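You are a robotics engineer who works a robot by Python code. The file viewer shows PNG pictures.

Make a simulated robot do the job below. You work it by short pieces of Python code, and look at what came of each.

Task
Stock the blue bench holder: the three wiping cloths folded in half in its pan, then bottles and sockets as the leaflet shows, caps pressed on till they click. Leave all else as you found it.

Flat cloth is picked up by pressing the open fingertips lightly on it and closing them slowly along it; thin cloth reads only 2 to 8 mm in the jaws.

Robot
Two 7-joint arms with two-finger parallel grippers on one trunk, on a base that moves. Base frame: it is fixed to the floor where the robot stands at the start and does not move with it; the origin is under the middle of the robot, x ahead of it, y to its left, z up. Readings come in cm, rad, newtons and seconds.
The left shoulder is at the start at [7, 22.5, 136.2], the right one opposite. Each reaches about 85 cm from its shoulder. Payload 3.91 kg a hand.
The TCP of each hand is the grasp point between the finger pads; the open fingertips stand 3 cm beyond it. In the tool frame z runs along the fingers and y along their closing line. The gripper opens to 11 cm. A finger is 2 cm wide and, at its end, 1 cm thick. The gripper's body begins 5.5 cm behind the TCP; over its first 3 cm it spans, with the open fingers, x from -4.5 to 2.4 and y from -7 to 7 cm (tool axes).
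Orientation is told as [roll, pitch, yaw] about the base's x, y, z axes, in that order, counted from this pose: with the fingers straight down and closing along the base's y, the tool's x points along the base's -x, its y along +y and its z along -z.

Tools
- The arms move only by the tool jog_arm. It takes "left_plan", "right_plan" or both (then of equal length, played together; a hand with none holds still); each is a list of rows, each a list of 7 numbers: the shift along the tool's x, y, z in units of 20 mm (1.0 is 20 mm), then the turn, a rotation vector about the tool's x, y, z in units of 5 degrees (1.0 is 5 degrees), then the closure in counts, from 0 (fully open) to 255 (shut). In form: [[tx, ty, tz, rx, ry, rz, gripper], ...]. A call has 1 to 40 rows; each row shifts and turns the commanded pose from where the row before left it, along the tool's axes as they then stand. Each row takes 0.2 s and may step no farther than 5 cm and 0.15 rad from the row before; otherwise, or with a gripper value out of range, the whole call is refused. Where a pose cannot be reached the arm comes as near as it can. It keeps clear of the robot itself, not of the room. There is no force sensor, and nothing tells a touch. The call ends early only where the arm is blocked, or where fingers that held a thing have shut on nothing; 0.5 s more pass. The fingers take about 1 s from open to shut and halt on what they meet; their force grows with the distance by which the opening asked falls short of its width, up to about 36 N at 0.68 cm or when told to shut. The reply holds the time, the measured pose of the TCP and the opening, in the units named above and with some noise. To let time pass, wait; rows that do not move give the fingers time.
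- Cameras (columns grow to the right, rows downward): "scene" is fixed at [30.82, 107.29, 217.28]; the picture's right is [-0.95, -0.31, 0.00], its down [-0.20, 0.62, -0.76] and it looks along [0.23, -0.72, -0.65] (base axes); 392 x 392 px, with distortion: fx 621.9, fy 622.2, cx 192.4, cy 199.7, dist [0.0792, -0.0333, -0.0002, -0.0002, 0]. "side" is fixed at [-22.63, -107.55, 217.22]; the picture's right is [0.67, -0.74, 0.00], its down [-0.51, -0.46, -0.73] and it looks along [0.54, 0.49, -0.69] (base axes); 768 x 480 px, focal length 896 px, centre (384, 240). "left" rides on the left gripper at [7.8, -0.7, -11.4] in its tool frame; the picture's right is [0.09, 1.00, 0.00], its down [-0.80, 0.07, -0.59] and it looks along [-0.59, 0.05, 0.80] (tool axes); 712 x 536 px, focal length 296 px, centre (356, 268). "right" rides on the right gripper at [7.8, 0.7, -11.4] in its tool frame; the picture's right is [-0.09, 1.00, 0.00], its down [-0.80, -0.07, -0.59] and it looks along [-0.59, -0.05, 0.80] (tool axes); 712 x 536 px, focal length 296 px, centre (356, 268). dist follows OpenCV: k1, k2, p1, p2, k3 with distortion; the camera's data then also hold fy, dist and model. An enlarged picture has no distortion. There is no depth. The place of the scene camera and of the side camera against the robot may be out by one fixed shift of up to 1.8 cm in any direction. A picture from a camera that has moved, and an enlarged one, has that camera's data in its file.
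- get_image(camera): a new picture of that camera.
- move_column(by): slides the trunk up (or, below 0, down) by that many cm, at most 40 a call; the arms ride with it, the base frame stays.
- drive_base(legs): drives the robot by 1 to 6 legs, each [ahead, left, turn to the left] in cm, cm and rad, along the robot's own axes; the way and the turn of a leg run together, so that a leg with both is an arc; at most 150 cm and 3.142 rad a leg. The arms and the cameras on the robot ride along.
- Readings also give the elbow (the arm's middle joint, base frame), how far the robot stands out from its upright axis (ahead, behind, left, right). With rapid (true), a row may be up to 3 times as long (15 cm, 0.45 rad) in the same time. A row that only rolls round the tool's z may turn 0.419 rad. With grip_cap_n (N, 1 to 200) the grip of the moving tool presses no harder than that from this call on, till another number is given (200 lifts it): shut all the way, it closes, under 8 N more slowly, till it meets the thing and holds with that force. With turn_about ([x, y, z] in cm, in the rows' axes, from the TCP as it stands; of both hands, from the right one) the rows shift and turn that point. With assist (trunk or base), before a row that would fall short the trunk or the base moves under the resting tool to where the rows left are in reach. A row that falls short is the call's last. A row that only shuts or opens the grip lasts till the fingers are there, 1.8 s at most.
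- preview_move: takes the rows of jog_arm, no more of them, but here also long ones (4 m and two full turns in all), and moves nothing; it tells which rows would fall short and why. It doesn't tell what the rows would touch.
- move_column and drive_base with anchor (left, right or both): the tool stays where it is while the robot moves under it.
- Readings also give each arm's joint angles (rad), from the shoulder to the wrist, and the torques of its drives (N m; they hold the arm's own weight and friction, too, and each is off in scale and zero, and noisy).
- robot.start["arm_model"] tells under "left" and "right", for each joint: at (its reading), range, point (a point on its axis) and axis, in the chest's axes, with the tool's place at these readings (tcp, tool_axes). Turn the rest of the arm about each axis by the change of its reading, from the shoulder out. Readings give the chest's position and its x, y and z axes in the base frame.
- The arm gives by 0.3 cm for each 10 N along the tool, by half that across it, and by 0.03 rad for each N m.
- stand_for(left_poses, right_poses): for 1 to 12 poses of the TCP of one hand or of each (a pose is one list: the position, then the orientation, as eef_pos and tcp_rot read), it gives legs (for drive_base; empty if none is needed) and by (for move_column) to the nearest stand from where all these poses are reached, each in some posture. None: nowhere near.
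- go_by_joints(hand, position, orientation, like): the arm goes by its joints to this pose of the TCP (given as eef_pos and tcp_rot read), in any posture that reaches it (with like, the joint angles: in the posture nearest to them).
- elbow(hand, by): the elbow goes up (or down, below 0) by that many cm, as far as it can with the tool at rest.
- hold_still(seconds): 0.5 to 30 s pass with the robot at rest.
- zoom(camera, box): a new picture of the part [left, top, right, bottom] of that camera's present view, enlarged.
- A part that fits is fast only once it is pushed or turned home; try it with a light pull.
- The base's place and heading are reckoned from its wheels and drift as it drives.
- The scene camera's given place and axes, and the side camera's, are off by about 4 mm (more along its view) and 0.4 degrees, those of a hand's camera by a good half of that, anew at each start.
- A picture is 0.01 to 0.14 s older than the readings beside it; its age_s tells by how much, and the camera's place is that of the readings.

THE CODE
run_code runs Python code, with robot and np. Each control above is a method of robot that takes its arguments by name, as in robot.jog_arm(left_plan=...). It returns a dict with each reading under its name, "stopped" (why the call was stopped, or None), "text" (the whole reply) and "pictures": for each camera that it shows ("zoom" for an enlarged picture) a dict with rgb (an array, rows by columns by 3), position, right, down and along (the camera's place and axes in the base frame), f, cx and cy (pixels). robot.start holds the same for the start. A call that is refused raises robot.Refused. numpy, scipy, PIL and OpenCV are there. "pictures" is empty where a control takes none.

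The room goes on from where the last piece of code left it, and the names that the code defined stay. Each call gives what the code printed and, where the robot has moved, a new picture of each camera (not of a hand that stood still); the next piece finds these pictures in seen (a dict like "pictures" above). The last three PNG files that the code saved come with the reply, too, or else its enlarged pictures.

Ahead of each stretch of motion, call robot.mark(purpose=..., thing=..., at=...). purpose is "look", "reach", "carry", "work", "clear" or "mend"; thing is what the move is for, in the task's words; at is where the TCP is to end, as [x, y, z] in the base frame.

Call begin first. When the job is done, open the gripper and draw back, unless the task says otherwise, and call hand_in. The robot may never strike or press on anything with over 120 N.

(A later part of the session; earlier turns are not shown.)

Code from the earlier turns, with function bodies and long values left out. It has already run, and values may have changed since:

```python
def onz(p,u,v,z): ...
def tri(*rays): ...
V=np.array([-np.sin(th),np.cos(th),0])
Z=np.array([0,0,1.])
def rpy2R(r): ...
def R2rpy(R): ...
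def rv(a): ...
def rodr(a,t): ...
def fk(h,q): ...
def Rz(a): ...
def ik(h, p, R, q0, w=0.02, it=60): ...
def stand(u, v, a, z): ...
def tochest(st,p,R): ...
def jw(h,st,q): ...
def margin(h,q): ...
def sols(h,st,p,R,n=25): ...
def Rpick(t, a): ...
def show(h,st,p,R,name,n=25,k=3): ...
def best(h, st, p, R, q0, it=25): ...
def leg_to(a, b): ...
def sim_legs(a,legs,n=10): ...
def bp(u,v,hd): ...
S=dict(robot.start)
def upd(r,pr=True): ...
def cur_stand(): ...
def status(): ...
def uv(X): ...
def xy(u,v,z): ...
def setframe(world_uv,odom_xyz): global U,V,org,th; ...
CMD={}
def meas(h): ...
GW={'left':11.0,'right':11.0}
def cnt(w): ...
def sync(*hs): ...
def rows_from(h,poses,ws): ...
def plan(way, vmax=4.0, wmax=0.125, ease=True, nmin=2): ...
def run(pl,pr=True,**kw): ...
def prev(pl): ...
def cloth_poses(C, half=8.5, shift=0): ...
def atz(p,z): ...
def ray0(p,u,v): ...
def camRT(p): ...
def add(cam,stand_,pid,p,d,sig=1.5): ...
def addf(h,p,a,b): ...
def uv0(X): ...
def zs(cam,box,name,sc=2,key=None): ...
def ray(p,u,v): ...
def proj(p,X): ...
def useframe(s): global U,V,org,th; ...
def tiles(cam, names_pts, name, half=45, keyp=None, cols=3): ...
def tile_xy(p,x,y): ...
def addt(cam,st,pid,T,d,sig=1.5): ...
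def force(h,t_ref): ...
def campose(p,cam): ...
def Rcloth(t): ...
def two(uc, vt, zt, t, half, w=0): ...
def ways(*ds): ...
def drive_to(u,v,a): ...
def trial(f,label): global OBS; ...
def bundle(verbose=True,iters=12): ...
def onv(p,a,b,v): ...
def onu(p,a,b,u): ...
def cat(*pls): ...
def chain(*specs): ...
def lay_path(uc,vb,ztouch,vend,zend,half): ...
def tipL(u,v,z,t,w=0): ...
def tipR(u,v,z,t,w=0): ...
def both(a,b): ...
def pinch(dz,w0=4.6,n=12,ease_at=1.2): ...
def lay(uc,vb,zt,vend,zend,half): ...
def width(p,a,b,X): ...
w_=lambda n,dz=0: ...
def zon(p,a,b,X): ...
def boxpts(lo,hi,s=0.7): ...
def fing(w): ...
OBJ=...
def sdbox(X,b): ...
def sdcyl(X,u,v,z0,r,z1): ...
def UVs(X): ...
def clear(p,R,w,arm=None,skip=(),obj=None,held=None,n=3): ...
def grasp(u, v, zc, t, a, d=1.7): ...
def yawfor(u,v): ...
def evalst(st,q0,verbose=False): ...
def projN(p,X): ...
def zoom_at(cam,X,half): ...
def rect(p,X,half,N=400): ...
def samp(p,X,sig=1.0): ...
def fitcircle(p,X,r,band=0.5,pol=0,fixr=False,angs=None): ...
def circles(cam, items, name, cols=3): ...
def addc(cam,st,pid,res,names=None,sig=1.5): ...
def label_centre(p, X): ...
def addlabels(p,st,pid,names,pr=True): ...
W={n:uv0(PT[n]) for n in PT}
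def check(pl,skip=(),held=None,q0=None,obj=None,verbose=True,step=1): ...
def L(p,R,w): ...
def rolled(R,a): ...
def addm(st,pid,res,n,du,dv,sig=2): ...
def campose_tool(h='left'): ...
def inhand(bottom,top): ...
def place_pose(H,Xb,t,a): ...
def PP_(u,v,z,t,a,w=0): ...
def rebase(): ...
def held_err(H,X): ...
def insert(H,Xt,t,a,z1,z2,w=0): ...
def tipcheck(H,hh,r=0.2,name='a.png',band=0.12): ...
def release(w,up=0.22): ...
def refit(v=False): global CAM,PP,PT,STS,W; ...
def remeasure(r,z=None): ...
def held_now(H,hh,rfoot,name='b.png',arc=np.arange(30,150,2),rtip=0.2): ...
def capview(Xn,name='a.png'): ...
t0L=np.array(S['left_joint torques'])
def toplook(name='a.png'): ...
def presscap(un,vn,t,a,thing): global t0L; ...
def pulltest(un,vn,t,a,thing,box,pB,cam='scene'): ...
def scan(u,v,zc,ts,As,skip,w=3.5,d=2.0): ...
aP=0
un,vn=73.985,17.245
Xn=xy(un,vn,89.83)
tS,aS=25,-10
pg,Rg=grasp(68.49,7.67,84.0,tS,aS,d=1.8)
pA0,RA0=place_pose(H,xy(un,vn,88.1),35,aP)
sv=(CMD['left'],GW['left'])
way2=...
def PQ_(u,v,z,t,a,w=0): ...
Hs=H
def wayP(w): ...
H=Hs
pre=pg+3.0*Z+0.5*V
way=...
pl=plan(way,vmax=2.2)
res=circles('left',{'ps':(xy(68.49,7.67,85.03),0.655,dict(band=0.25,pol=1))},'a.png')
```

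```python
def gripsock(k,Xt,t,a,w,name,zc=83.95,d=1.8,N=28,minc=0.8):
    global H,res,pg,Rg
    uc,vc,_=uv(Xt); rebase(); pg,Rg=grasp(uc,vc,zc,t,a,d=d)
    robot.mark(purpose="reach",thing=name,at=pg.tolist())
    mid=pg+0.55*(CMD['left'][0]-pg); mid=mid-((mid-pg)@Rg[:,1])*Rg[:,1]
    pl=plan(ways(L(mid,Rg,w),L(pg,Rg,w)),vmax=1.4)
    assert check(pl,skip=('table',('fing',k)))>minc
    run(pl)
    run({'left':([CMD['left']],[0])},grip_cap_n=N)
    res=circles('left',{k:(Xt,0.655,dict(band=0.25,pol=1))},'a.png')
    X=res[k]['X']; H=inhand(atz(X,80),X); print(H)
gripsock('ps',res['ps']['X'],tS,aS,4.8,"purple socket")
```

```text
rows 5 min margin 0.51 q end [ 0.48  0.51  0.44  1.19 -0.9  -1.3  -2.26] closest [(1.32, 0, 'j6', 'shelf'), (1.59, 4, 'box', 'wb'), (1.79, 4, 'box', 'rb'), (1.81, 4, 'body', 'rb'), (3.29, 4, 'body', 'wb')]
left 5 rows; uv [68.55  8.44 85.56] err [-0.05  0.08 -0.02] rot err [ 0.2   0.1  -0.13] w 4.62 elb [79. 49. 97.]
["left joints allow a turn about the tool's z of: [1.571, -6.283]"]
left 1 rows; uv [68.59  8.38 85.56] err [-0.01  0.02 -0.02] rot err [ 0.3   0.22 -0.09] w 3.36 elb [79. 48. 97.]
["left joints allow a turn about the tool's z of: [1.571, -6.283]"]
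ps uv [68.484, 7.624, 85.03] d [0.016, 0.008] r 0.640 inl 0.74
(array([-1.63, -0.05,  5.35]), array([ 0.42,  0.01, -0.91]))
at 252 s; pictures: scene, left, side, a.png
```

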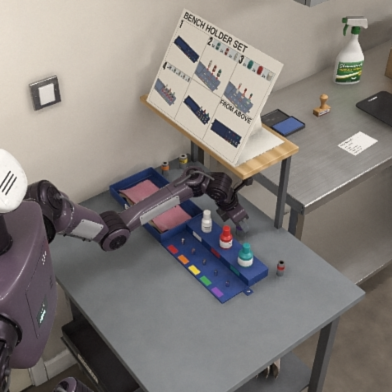

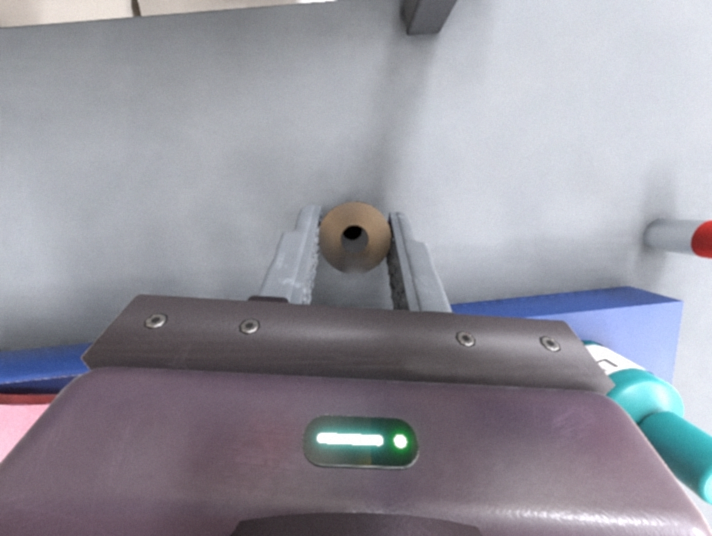

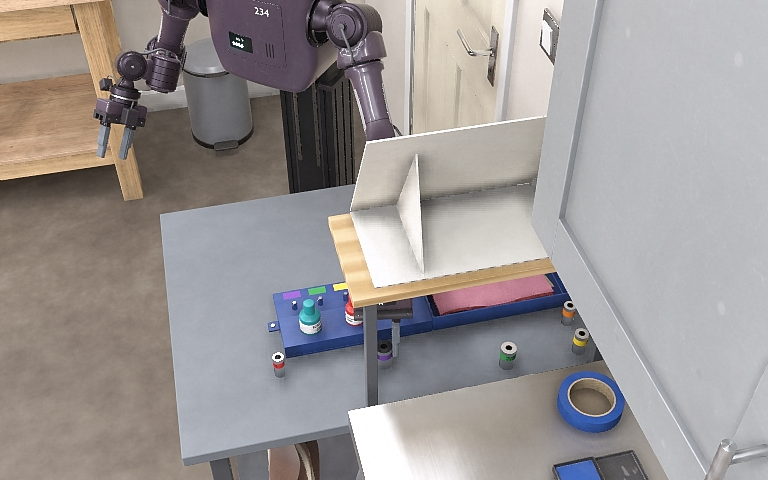

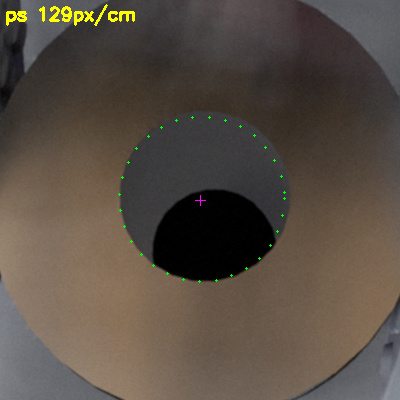

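```python
X=res['ps']['X']
r2=circles('left',{'rim':(X,1.70,dict(band=0.12)),'hole':(X,0.655,dict(band=0.08,fixr=True)),'bot':(atz(X,80),0.655,dict(band=0.1,fixr=True,angs=None) if False else dict(band=0.1,fixr=True))},'a.png')
```

```text
rim uv [68.506, 7.64, 85.03] d [0.022, 0.017] r 1.696 inl 1.00
hole uv [68.507, 7.645, 85.03] d [0.023, 0.022] r 0.655 inl 1.00
bot uv [68.471, 7.648, 80.0] d [-0.013, 0.024] r 0.655 inl 1.00
at 252 s; pictures: a.png
```

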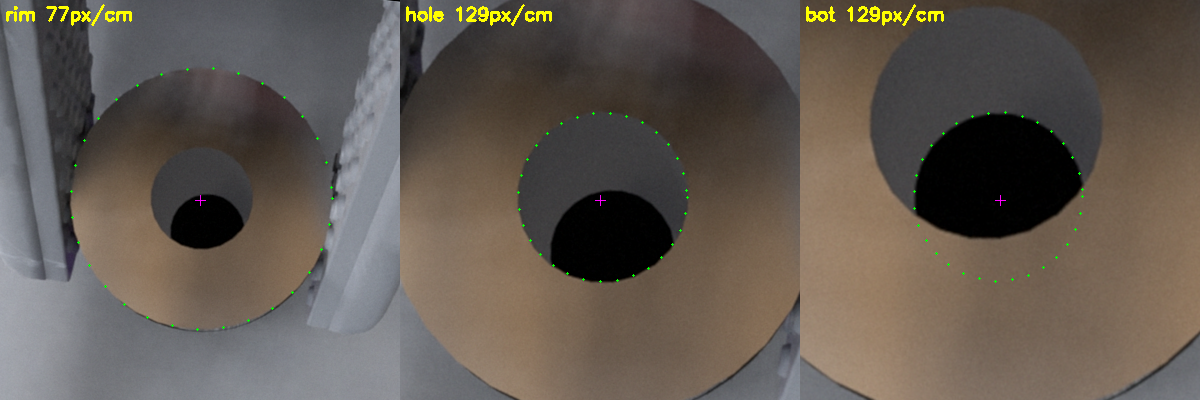

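```python
H=inhand(r2['bot']['X'],r2['hole']['X']); print(H)
OBJ.pop('ps',None); rebase()
up_,vp_=W['peg5'][:2]
way=ways(PP_(68.45,7.6,81.2,tS,aS),PQ_(67,6.3,83.0,32,aS),PQ_(59,6.3,84.8,37,aS),PQ_(51.8,10.5,86.5,35,aS),PQ_(49.8,17.0,86.1,30,aS),PP_(51.0,22.8,85.0,25,-8),PP_(up_-0.4,vp_-0.2,83.7,25,-6),PP_(up_,vp_,83.1,25,-6))
pl=plan(way,vmax=2.8); GWs=GW['left']
def checkheld(pl,w,r,h=5.0,**kw):
    return check({'left':(pl['left'][0],[w]*len(pl['left'][1]))},held=(H[0],r,h),**kw)
assert checkheld(pl,3.4,1.7,skip=('table',))>1.0
robot.mark(purpose="carry",thing="purple socket to its peg",at=place_pose(H,xy(up_,vp_,80.6),25,-6)[0].tolist())
run(pl)
def boreview(Xp,name='a.png'):
    p,R=campose_tool(); b=p+R@H[0]; t=b+5.03*(R@H[1])
    return circles('left',{'hole':(t,0.655,dict(band=0.1,fixr=True)),'bot':(b,0.655,dict(band=0.12,fixr=True)),'peg':(Xp,0.36,dict(band=0.2,fixr=True,half=1.0))},name)
print(held_err(H,xy(up_,vp_,83.1)))
r3=boreview(xy(up_,vp_,82.54))
zs('side',[265,270,325,330],'b.png',1); zs('scene',[195,255,245,305],'c.png',2);
```

```text
(array([-1.65, -0.03,  5.34]), array([ 0.42, -0.  , -0.91]))
rows 16 min margin 0.27 q end [ 0.24  0.13  0.19  1.83 -0.66 -1.72 -2.09] closest [(1.35, 10, 'fing', 'tb'), (1.6, 8, 'held', 'rs'), (1.72, 3, 'j6', 'shelf'), (1.75, 12, 'held', 'block'), (2.05, 0, 'box', 'rb')]
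left 16 rows; uv [53.93 26.39 88.62] err [-0.03  0.01 -0.02] rot err [0.01 0.06 0.09] w 3.36 elb [74. 59. 91.]
["left joints allow a turn about the tool's z of: [1.396, -2.094]"]
(array([-0.01,  0.03, -0.03]), array([0.03, 0.04]))
hole uv [53.908, 25.65, 88.095] d [-0.0, -0.003] r 0.655 inl 1.00
bot uv [53.913, 25.643, 83.065] d [0.008, -0.007] r 0.655 inl 1.00
peg uv [54.016, 25.546, 82.54] d [0.101, -0.076] r 0.360 inl 0.89
at 256 s; pictures: scene, left, side, a.png, b.png, c.png
```

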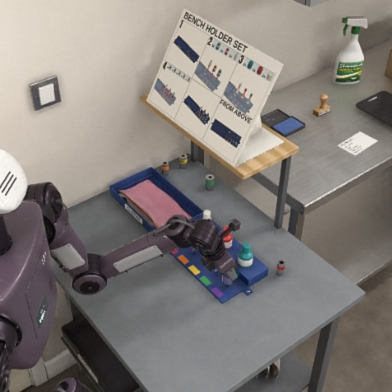

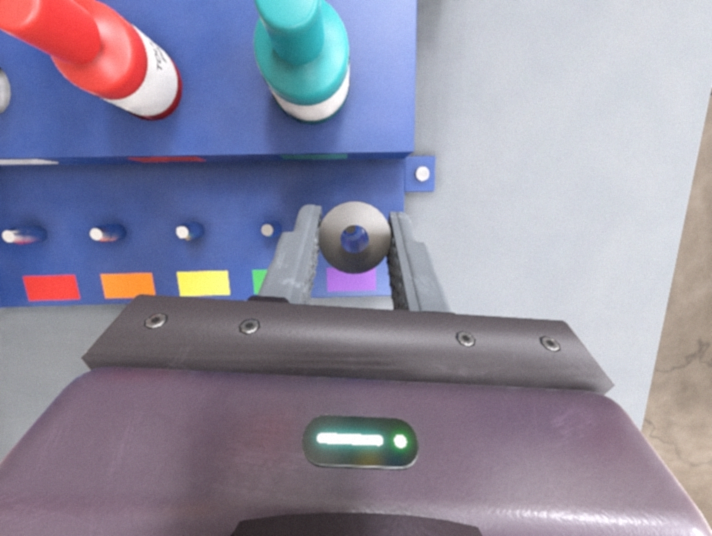

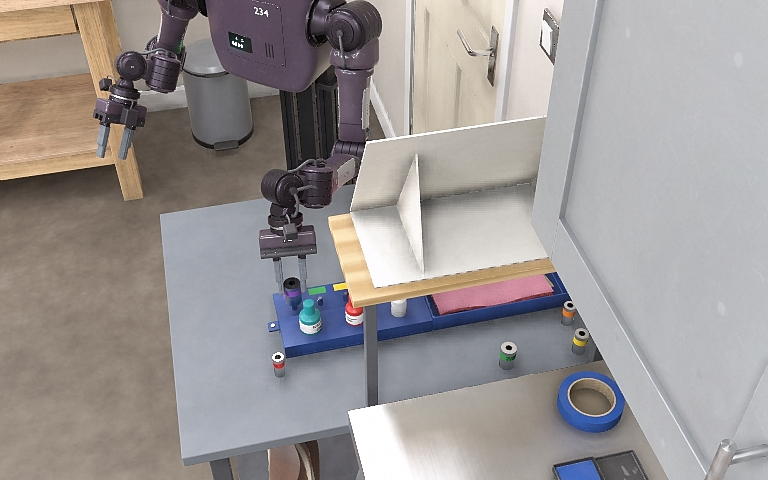

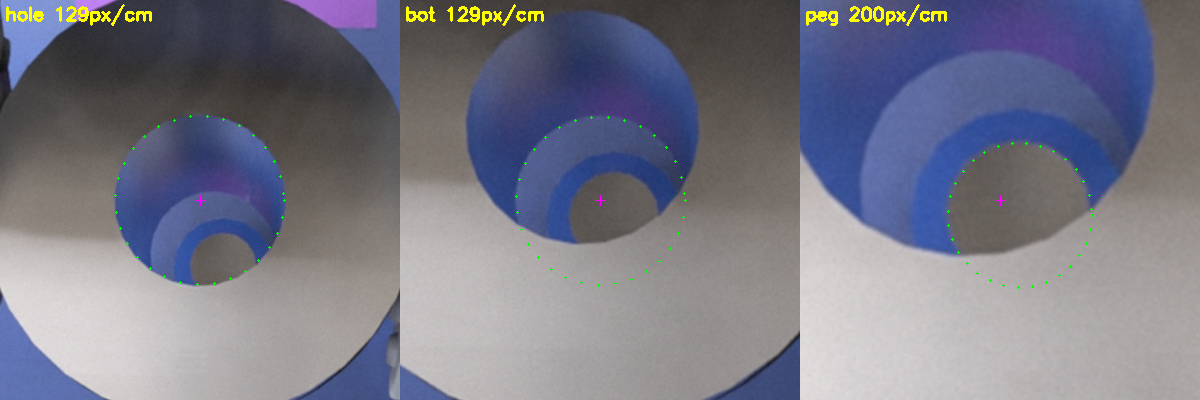

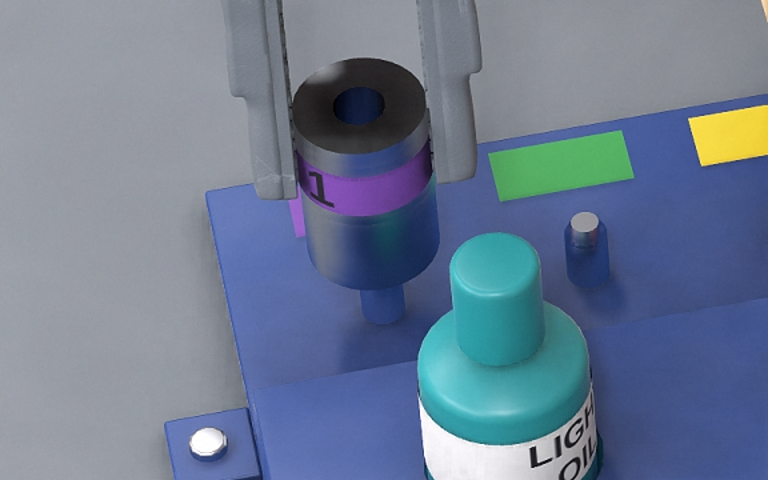

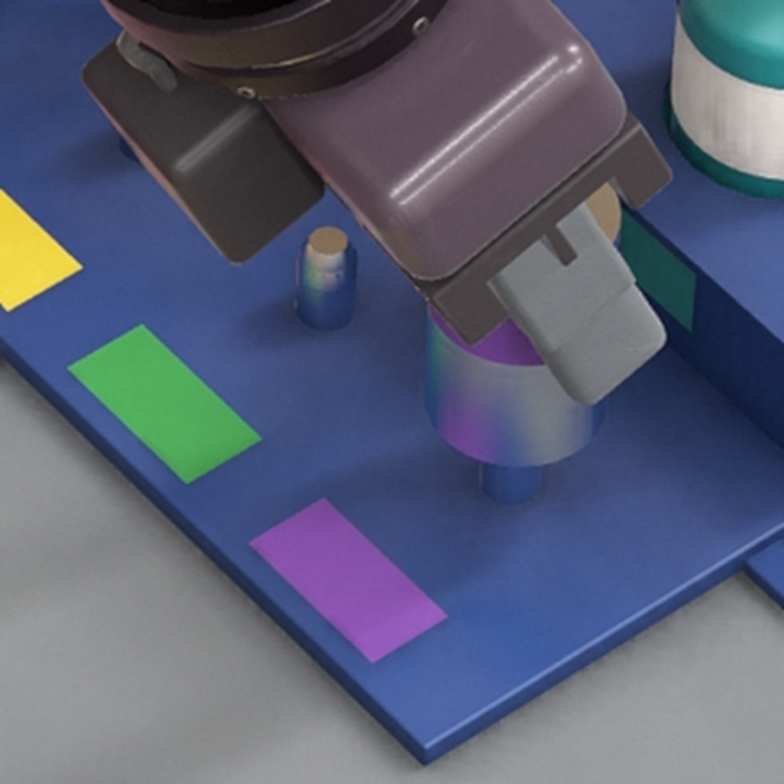

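```python
rp=circles('left',{'peg%d'%i:(xy(54.0+5.4*(5-i),25.55,82.54),0.36,dict(band=0.25,fixr=True,half=1.2)) for i in (4,3,2,1)},'b.png',cols=4)
PEG={k:uv(rp[k]['X'])[:2] for k in rp}; PEG['peg5']=uv(r3['peg']['X'])[:2]
def seat(u,v,t,a,zend=80.3):
    global t0L
    rebase(); t0L=np.array(S['left_joint torques'])
    zz=[82.8,82.45,82.0,81.5,81.0,80.6,zend]
    run({'left':([place_pose(H,xy(u,v,z),t,a) for z in zz],[0]*len(zz))})
    print(held_err(H,xy(u,v,80.6)),force('left',t0L))
seat(*PEG['peg5'],25,-6)
r4=boreview(xy(*PEG['peg5'],82.54))
zs('scene',[195,255,245,305],'c.png',2);
```

```text
peg4 uv [59.387, 25.538, 82.54] d [-0.013, -0.012] r 0.360 inl 1.00
peg3 uv [64.769, 25.517, 82.54] d [-0.031, -0.033] r 0.360 inl 1.00
peg2 uv [70.147, 25.497, 82.54] d [-0.053, -0.053] r 0.360 inl 1.00
peg1 uv [75.521, 25.477, 82.54] d [-0.079, -0.073] r 0.360 inl 0.99
left 7 rows; uv [54.03 26.29 86.17] err [-0.03 -0.01  0.33] rot err [-0.03  0.29  0.08] w 3.36 elb [76. 59. 91.]
["left joints allow a turn about the tool's z of: [1.396, -6.283]"]
(array([-0.03, -0.01,  0.01]), array([0.22, 0.24])) [-2.21 -2.15  6.62]
hole uv [54.009, 25.552, 85.642] d [0.001, -0.002] r 0.655 inl 1.00
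bot uv [53.999, 25.557, 80.612] d [0.01, 0.026] r 0.655 inl 1.00
peg uv [53.968, 25.614, 82.54] d [-0.048, 0.068] r 0.360 inl 1.00
at 258 s; pictures: scene, left, side, b.png, a.png, c.png
```

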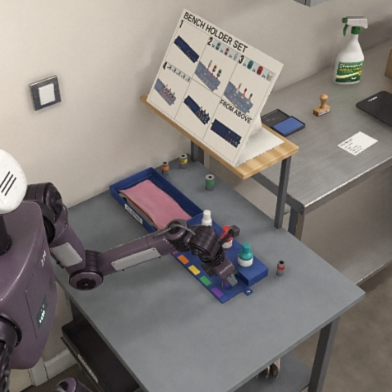

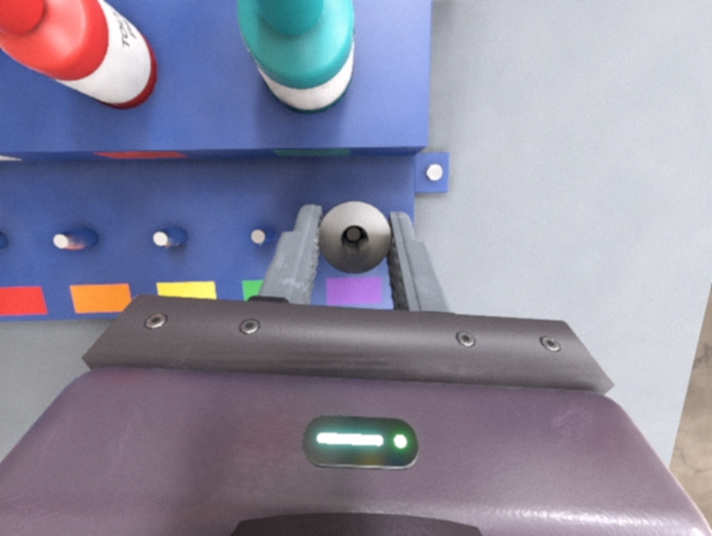

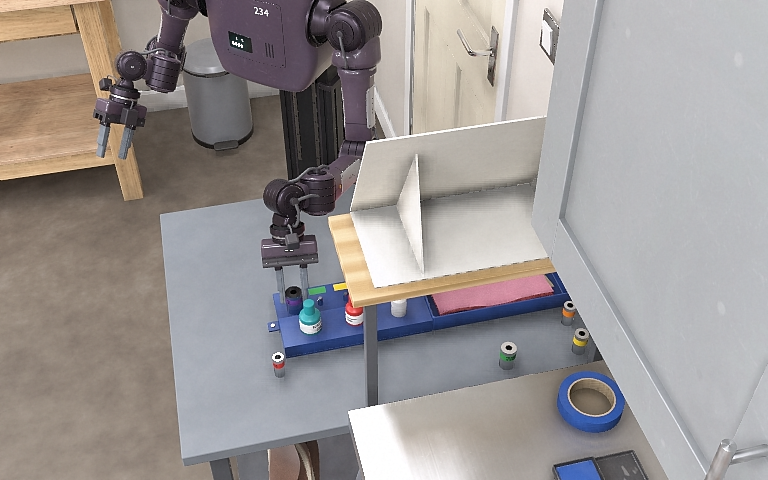

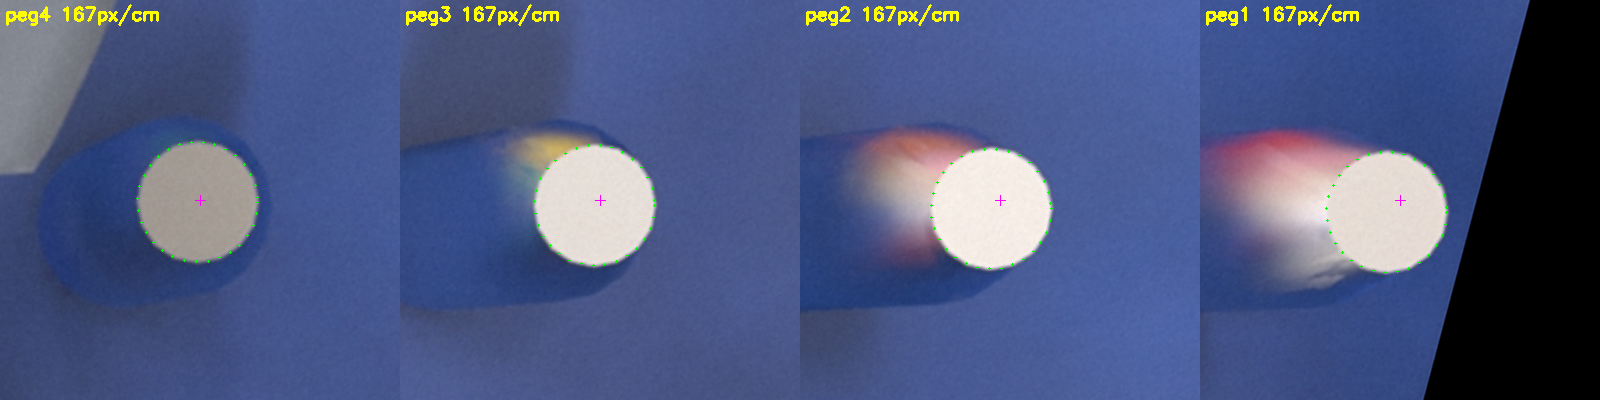

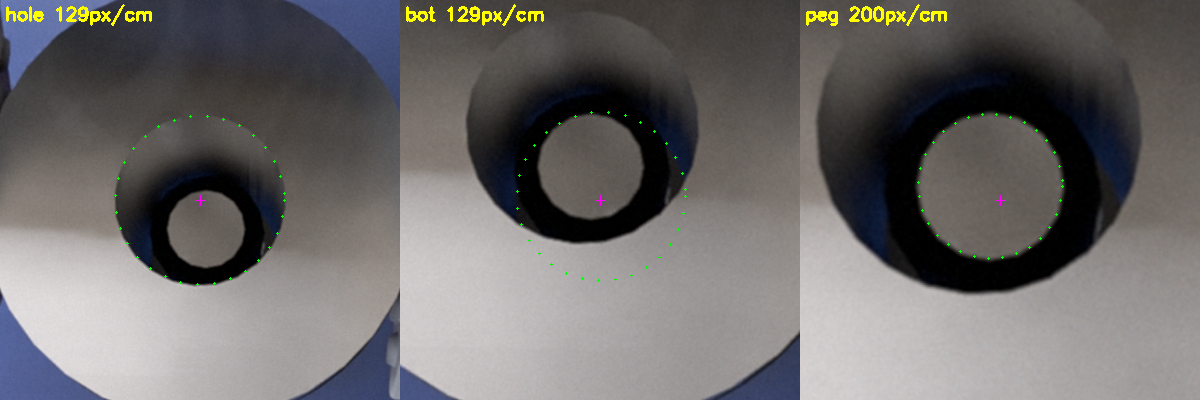

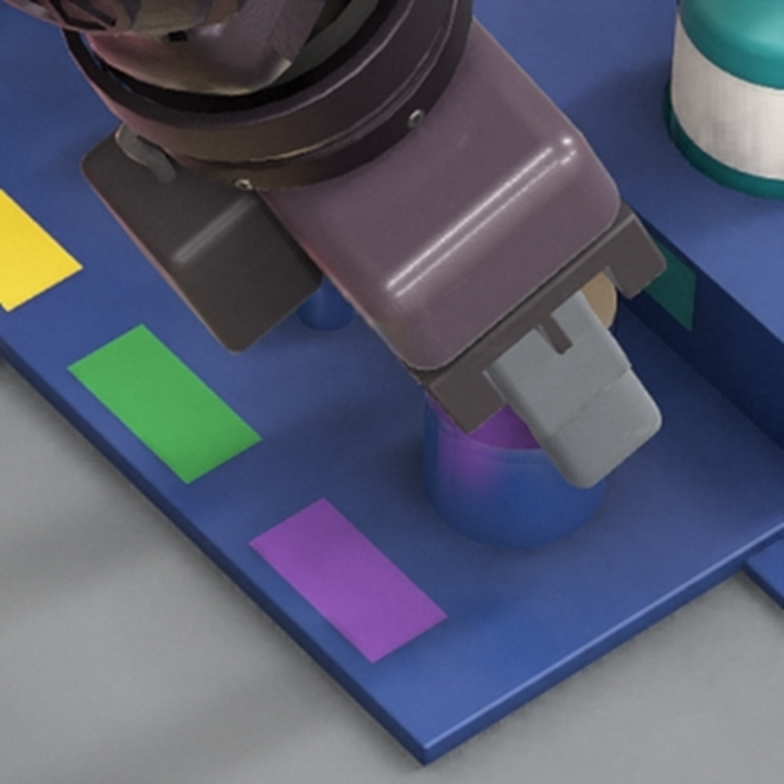

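```python
u5,v5=PEG['peg5']
robot.mark(purpose="work",thing="press purple socket home",at=place_pose(H,xy(u5,v5,80.6),25,-6)[0].tolist())
run({'left':([place_pose(H,xy(u5,v5-d,z),25,-6) for z,d in((80.05,0.02),(79.8,0.05))],[0,0])})
print(held_err(H,xy(u5,v5,80.6)),force('left',t0L))
r4=boreview(xy(*PEG['peg5'],82.54))
```

```text
left 2 rows; uv [54.03 26.31 86.16] err [-0.03  0.06  0.82] rot err [-0.15  0.32  0.1 ] w 3.36 elb [76. 59. 91.]
["left joints allow a turn about the tool's z of: [1.571, -6.283]"]
(array([-0.03, -0.02,  0.03]), array([0.16, 0.35])) [ 0.54  2.38 20.93]
hole uv [54.002, 25.558, 85.658] d [0.0, -0.003] r 0.655 inl 1.00
bot uv [53.981, 25.529, 80.629] d [-0.007, -0.001] r 0.655 inl 1.00
peg uv [53.96, 25.595, 82.54] d [-0.056, 0.049] r 0.360 inl 1.00
at 259 s; pictures: scene, side, a.png
```

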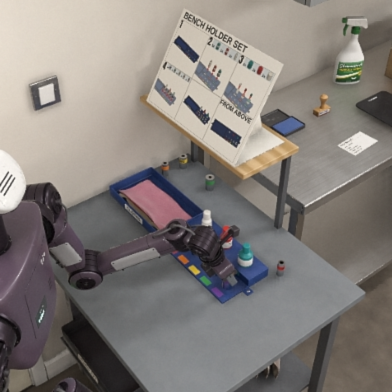

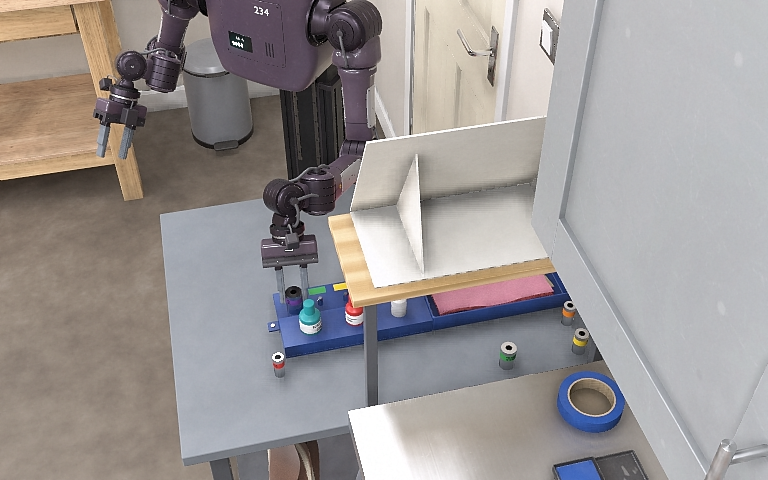

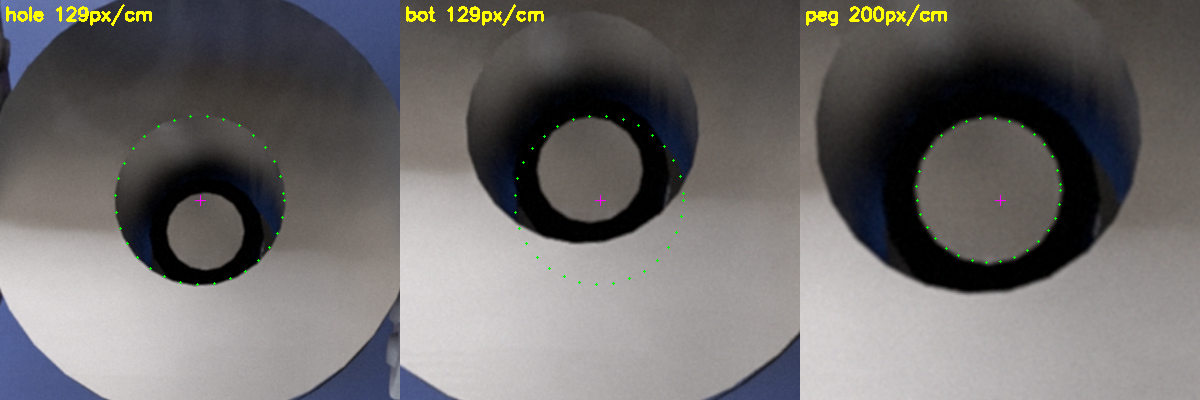

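```python
OBJ['ps']=[53.97,25.58,80.6,1.7,85.65]
scan(48.27,9.99,83.95,(28,),(-8,0,8),('rs','table'),w=3.6,d=1.8)
tS,aS=28,0
pg,Rg=grasp(48.27,9.99,83.95,tS,aS,d=1.8); pre=pg+3.2*Z+0.8*V
pA0,RA0=place_pose(H,xy(u5,v5,80.65),25,-6)
sv=(CMD['left'],GW['left']); CMD['left']=(pA0,RA0); GW['left']=4.8
way=ways(L(pA0+2.6*Z,RA0,4.8),L(xy(52.0,25.0,90.3),RA0,4.5),L(xy(48.8,19.0,90.6),Rpick(27,-2),3.8),L(pre,Rg,3.6))
pl=plan(way,vmax=3.0); c=check(pl); CMD['left'],GW['left']=sv
assert c>0.6
robot.mark(purpose="clear",thing="purple socket",at=(pA0+2.6*Z).tolist())
run({'left':([(pA0-0.05*Z,RA0),(pA0-0.05*Z,RA0)],[0,4.8])},pr=False)
robot.mark(purpose="reach",thing="red socket",at=pre.tolist())
run(plan(way,vmax=3.0))
res=circles('left',{'rs':(xy(48.27,9.99,85.03),0.655,dict(band=0.25,pol=1))},'a.png')
```

```text
28 -8 m 0.73 [ 0.71  0.39 -0.14  1.04 -0.52 -1.27 -2.1 ] [(0.96, 'body', 'tb'), (2.48, 'fing', 'block'), (3.12, 'box', 'tb')]
28 0 m 0.69 [ 0.74  0.38 -0.2   1.01 -0.45 -1.32 -1.99] [(0.89, 'body', 'tb'), (2.23, 'fing', 'block'), (3.6, 'fing', 'tb')]
28 8 m 0.65 [ 0.78  0.37 -0.26  0.97 -0.39 -1.36 -1.89] [(1.48, 'body', 'tb'), (1.84, 'fing', 'block'), (3.78, 'fing', 'tb')]
rows 9 min margin 0.27 q end [ 0.74  0.37 -0.14  1.1  -0.52 -1.41 -1.97] closest [(0.81, 1, 'fing', 'ps'), (1.33, 8, 'fing', 'rs'), (1.87, 3, 'fing', 'tb'), (2.13, 8, 'body', 'tb'), (2.91, 7, 'fing', 'block')]
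["left joints allow a turn about the tool's z of: [1.396, -6.283]"]
left 9 rows; uv [48.23 11.62 88.78] err [-0.04 -0.01  0.04] rot err [ 0.04 -0.33  0.01] w 3.56 elb [ 72.  46. 100.]
["left joints allow a turn about the tool's z of: [2.793, -6.283]"]
rs uv [48.279, 10.007, 85.03] d [0.009, 0.017] r 0.638 inl 0.76
at 262 s; pictures: scene, left, side, a.png
```

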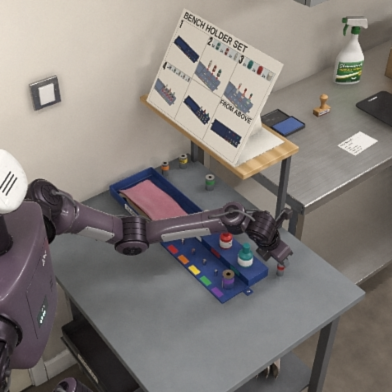

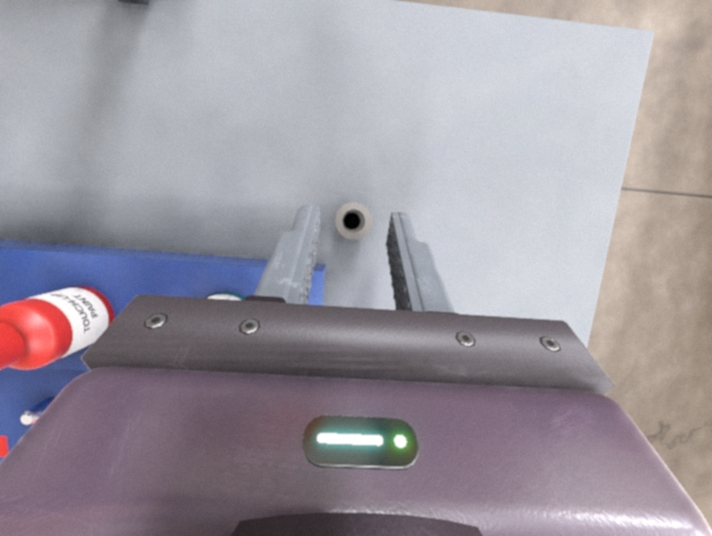

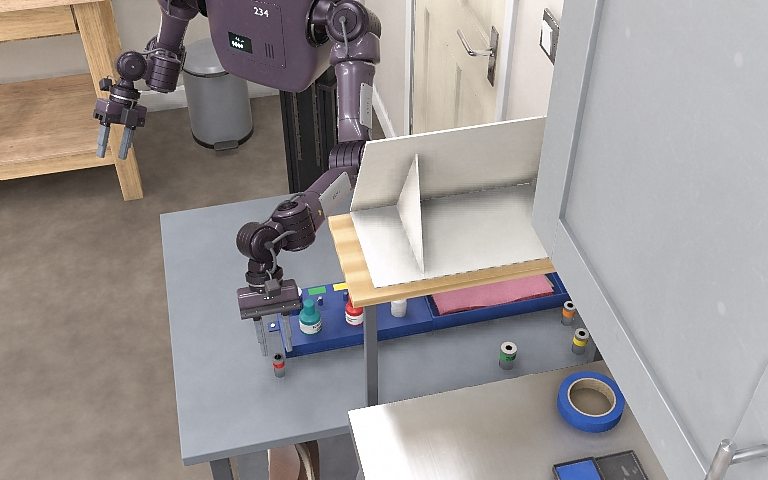

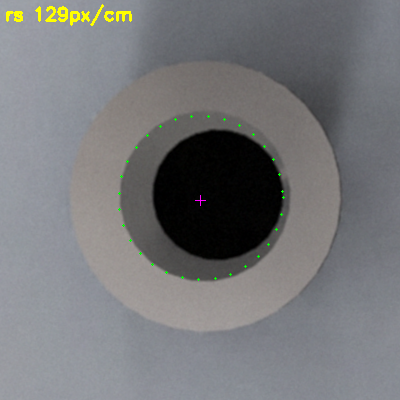

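```python
def fitsock(k,X0,r,name='a.png',bot=False):
    a=circles('left',{'rim':(X0,r,dict(band=0.2))},name)
    X=a['rim']['X'] if a['rim']['fr']>0.7 and abs(a['rim']['r']-r)<0.04 else X0
    it={'rim':(X,r,dict(band=0.08)),'hole':(X,0.655,dict(band=0.08,fixr=True))}
    if bot: it['bot']=(atz(X,80),0.655,dict(band=0.1,fixr=True))
    return circles('left',it,name)
def gripsock(k,Xt,t,a,w,name,zc=83.95,d=1.8,N=28,minc=0.8):
    global H,res,pg,Rg
    uc,vc,_=uv(Xt); rebase(); pg,Rg=grasp(uc,vc,zc,t,a,d=d)
    robot.mark(purpose="reach",thing=name,at=pg.tolist())
    mid=pg+0.55*(CMD['left'][0]-pg); mid=mid-((mid-pg)@Rg[:,1])*Rg[:,1]
    pl=plan(ways(L(mid,Rg,w),L(pg,Rg,w)),vmax=1.4)
    assert check(pl,skip=('table',('fing',k)))>minc
    run(pl)
    run({'left':([CMD['left']],[0])},grip_cap_n=N)
    res=fitsock(k,Xt,OBJ[k][3],bot=True)
    H=inhand(res['bot']['X'],res['hole']['X']); print(H)
r1=fitsock('rs',res['rs']['X'],1.05,'b.png')
tS,aS=26,5
gripsock('rs',r1['hole']['X'],tS,aS,3.6,"red socket",minc=1.2)
```

```text
rim uv [48.308, 10.019, 85.03] d [0.03, 0.013] r 1.048 inl 1.00
rim uv [48.308, 10.02, 85.03] d [-0.001, 0.0] r 1.049 inl 1.00
hole uv [48.296, 10.018, 85.03] d [-0.013, -0.001] r 0.655 inl 1.00
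rows 5 min margin 0.58 q end [ 0.78  0.37 -0.2   0.97 -0.45 -1.37 -1.92] closest [(1.22, 4, 'body', 'tb'), (2.0, 4, 'fing', 'block'), (3.78, 4, 'fing', 'tb'), (4.79, 4, 'box', 'tb')]
left 5 rows; uv [48.17 10.76 85.54] err [-0.06 -0.05 -0.03] rot err [-0.41  0.1  -0.37] w 3.56 elb [ 71.  46. 100.]
["left joints allow a turn about the tool's z of: [2.793, -6.283]"]
left 1 rows; uv [48.17 10.73 85.52] err [-0.05 -0.07 -0.05] rot err [-0.23 -0.17 -0.41] w 1.93 elb [ 71.  46. 100.]
["left joints allow a turn about the tool's z of: [2.793, -6.283]"]
rim uv [48.317, 9.974, 85.03] d [0.021, -0.045] r 1.052 inl 0.86
rim uv [48.314, 9.976, 85.03] d [-0.003, 0.002] r 1.050 inl 1.00
hole uv [48.311, 9.979, 85.03] d [-0.006, 0.006] r 0.655 inl 1.00
bot uv [48.303, 10.004, 80.0] d [-0.013, 0.03] r 0.655 inl 1.00
(array([-1.73, -0.01,  5.28]), array([ 0.44, -0.01, -0.9 ]))
at 265 s; pictures: scene, left, side, b.png, a.png
```

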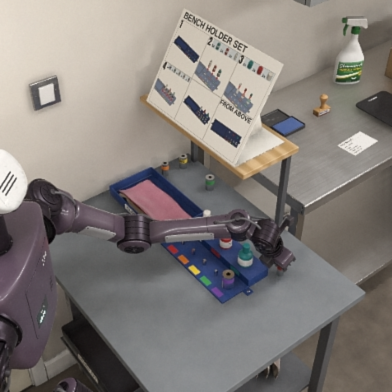

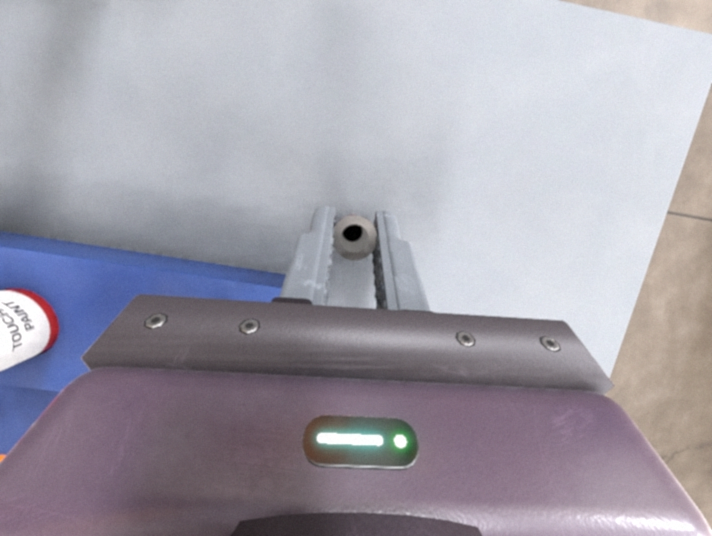

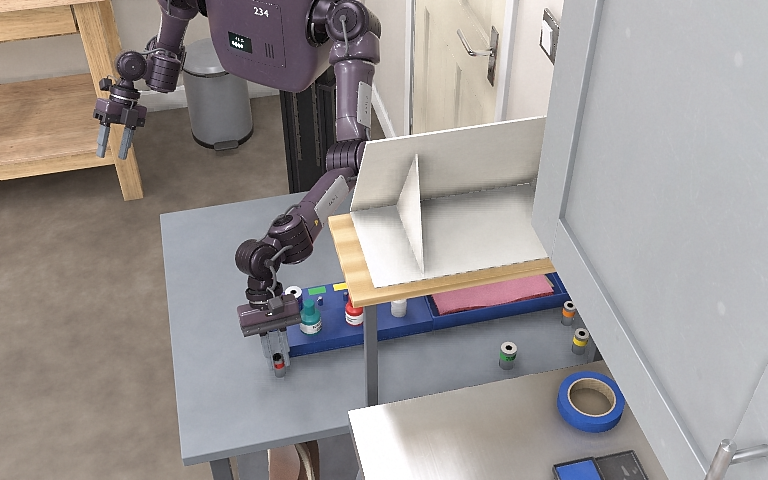

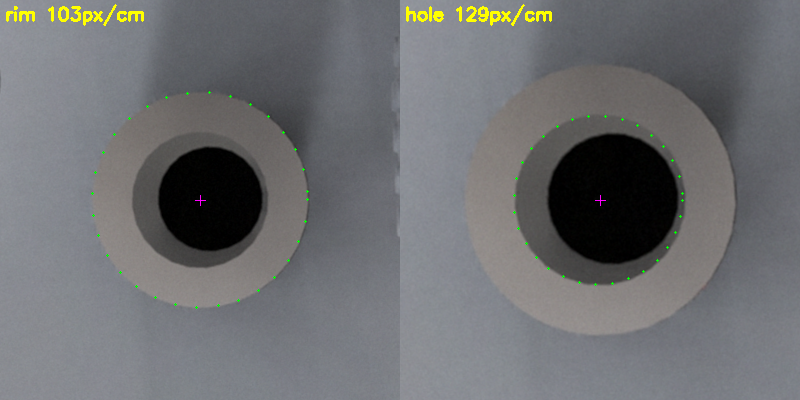

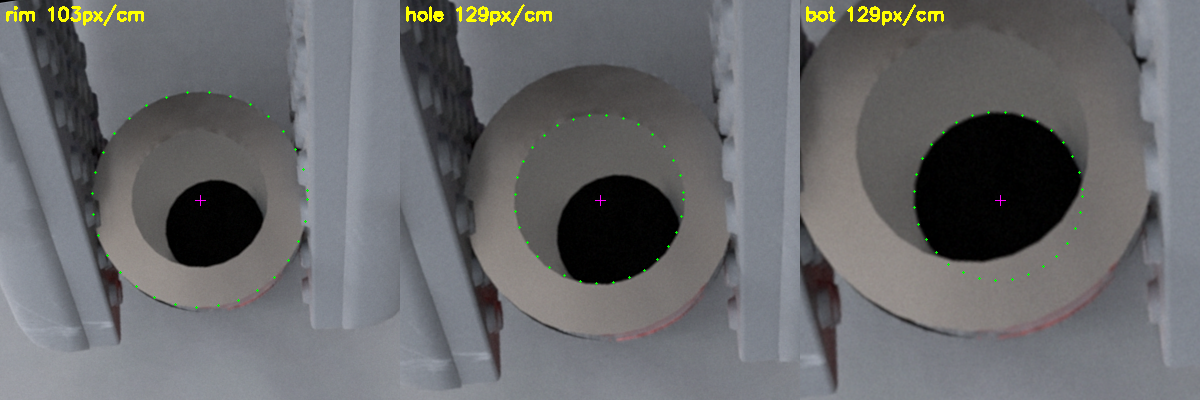

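```python
OBJ.pop('rs',None); rebase()
up_,vp_=PEG['peg1']
way=ways(PP_(48.2,10.2,82.0,tS,aS),PP_(48.3,14.5,85.6,tS,2),PP_(50.3,21.3,87.2,tS,0),PP_(56,24.8,87.3,tS,-3),PP_(66,25.5,85.6,tS,-3),PP_(up_-1.2,vp_,83.8,tS,-3),PP_(up_,vp_,83.1,tS,-3))
pl=plan(way,vmax=3.4)
assert checkheld(pl,2.1,1.05,skip=('table',))>1.0
robot.mark(purpose="carry",thing="red socket to its peg",at=place_pose(H,xy(up_,vp_,80.6),tS,-3)[0].tolist())
run(pl)
print(held_err(H,xy(up_,vp_,83.1)))
r3=boreview(xy(up_,vp_,82.54))
```

```text
rows 15 min margin 0.17 q end [ 0.16 -0.12  0.93  2.09 -0.79 -1.67 -2.67] closest [(1.51, 0, 'body', 'tb'), (1.64, 6, 'held', 'ps'), (1.79, 1, 'held', 'block'), (2.6, 14, 'held', 'plate'), (2.62, 0, 'fing', 'block')]
left 15 rows; uv [75.45 26.38 88.48] err [-0.08  0.1  -0.12] rot err [0.09 0.31 0.36] w 1.93 elb [72. 65. 90.]
["left joints allow a turn about the tool's z of: [0.524, -2.967]"]
(array([-0.06,  0.12, -0.13]), array([0.28, 0.06]))
hole uv [75.484, 25.599, 87.995] d [0.001, -0.003] r 0.655 inl 1.00
bot uv [75.458, 25.598, 82.965] d [-0.0, 0.001] r 0.655 inl 1.00
peg uv [75.559, 25.52, 82.54] d [0.039, 0.043] r 0.360 inl 0.97
at 268 s; pictures: scene, left, side, a.png
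```

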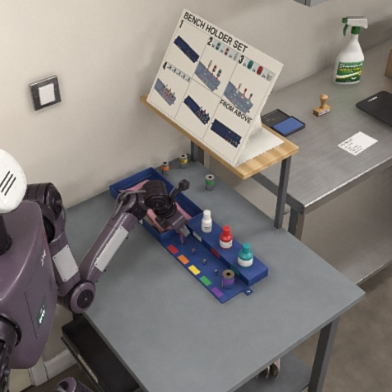

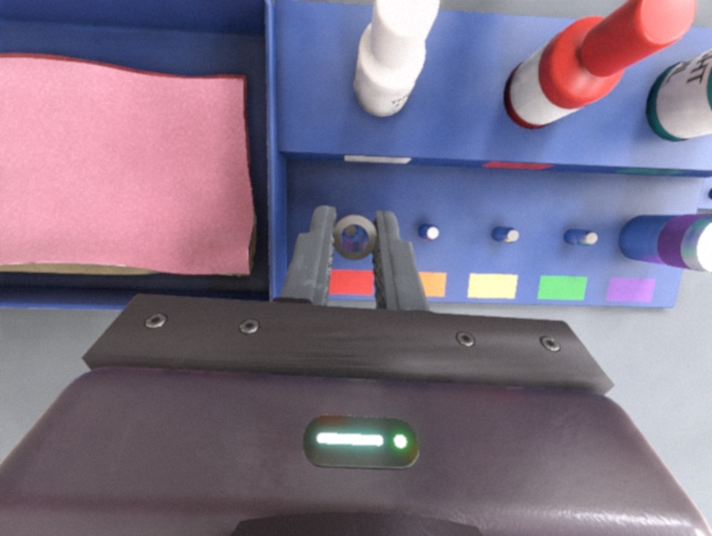

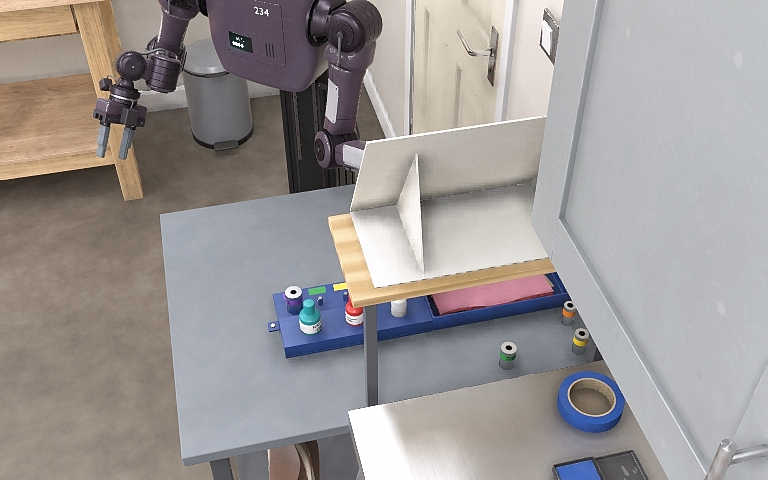

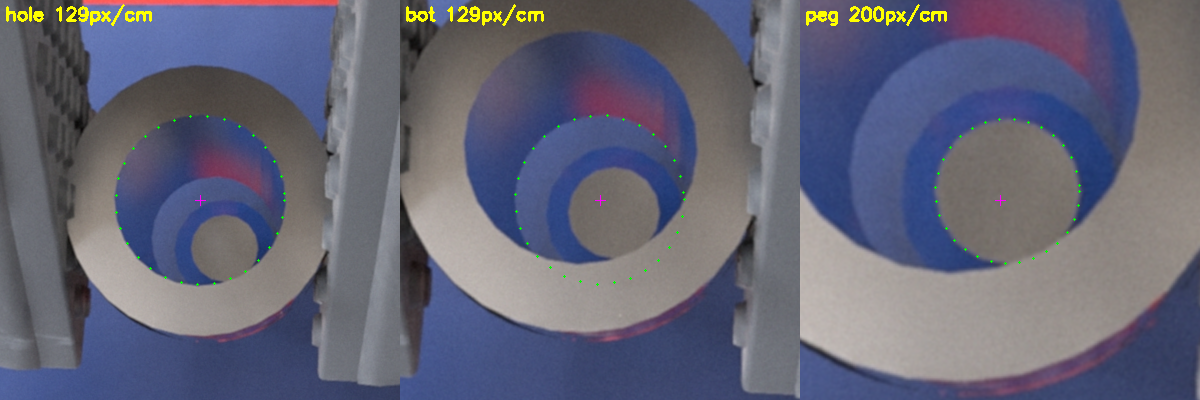

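```python
PEG['peg1']=uv(r3['peg']['X'])[:2]
def seat(u,v,t,a,zend=80.1):
    global t0L
    rebase(); t0L=np.array(S['left_joint torques'])
    zz=[82.75,82.4,81.95,81.45,80.95,80.5,zend]
    run({'left':([place_pose(H,xy(u,v,z),t,a) for z in zz],[0]*len(zz))})
    print(held_err(H,xy(u,v,80.6)),force('left',t0L))
seat(*PEG['peg1'],tS,-3)
r4=boreview(xy(*PEG['peg1'],82.54))
OBJ['rs']=[*PEG['peg1'],80.6,1.05,85.65]
scan(*OBJ['os'][:2],83.95,(28,35),(15,22,30,38),('os','table'),w=3.8,d=1.8)
```

```text
left 7 rows; uv [75.56 26.32 86.12] err [-0.   -0.    0.52] rot err [-0.31  0.35 -0.11] w 1.93 elb [74. 66. 90.]
["left joints allow a turn about the tool's z of: [0.698, -6.283]"]
(array([ 0.01, -0.02,  0.01]), array([0.11, 0.55])) [-1.07  0.41 14.24]
hole uv [75.578, 25.548, 85.635] d [0.002, -0.001] r 0.655 inl 1.00
bot uv [75.552, 25.543, 80.606] d [-0.014, 0.041] r 0.655 inl 0.98
peg uv [75.565, 25.506, 82.54] d [0.006, -0.014] r 0.360 inl 1.00
28 15 m 0.27 [ 0.18  0.78  1.14  0.93 -0.65 -1.16 -2.73] [(0.28, 'body', 'wall'), (2.29, 'fing', 'pan'), (2.32, 'fing', 'wall')]
28 22 m 0.35 [ 0.17  0.76  1.09  0.98 -0.55 -1.19 -2.66] [(0.67, 'body', 'wall'), (1.94, 'fing', 'pan'), (2.42, 'fing', 'wall')]
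28 30 m 0.45 [ 0.16  0.76  1.03  1.   -0.45 -1.21 -2.55] [(1.21, 'body', 'wall'), (1.52, 'fing', 'pan'), (2.39, 'cam', 'wall')]
28 38 m 0.55 [ 0.16  0.76  0.96  1.   -0.36 -1.24 -2.45] [(1.23, 'fing', 'pan'), (1.83, 'body', 'wall'), (2.34, 'cam', 'wall')]
35 15 m 0.29 [ 0.09  0.7   1.16  1.06 -0.62 -1.05 -2.71] [(0.52, 'body', 'wall'), (2.06, 'fing', 'pan'), (2.37, 'fing', 'wall')]
35 22 m 0.37 [ 0.08  0.69  1.1   1.1  -0.51 -1.07 -2.63] [(1.01, 'body', 'wall'), (1.73, 'fing', 'pan'), (2.44, 'fing', 'wall')]
35 30 m 0.48 [ 0.06  0.69  1.02  1.12 -0.4  -1.11 -2.52] [(1.36, 'fing', 'pan'), (1.66, 'body', 'wall'), (2.44, 'fing', 'wall')]
35 38 m 0.60 [ 0.05  0.72  0.93  1.12 -0.3  -1.15 -2.4 ] [(1.1, 'fing', 'pan'), (2.39, 'body', 'wall'), (2.5, 'fing', 'wall')]
at 270 s; pictures: scene, left, side, a.png
```

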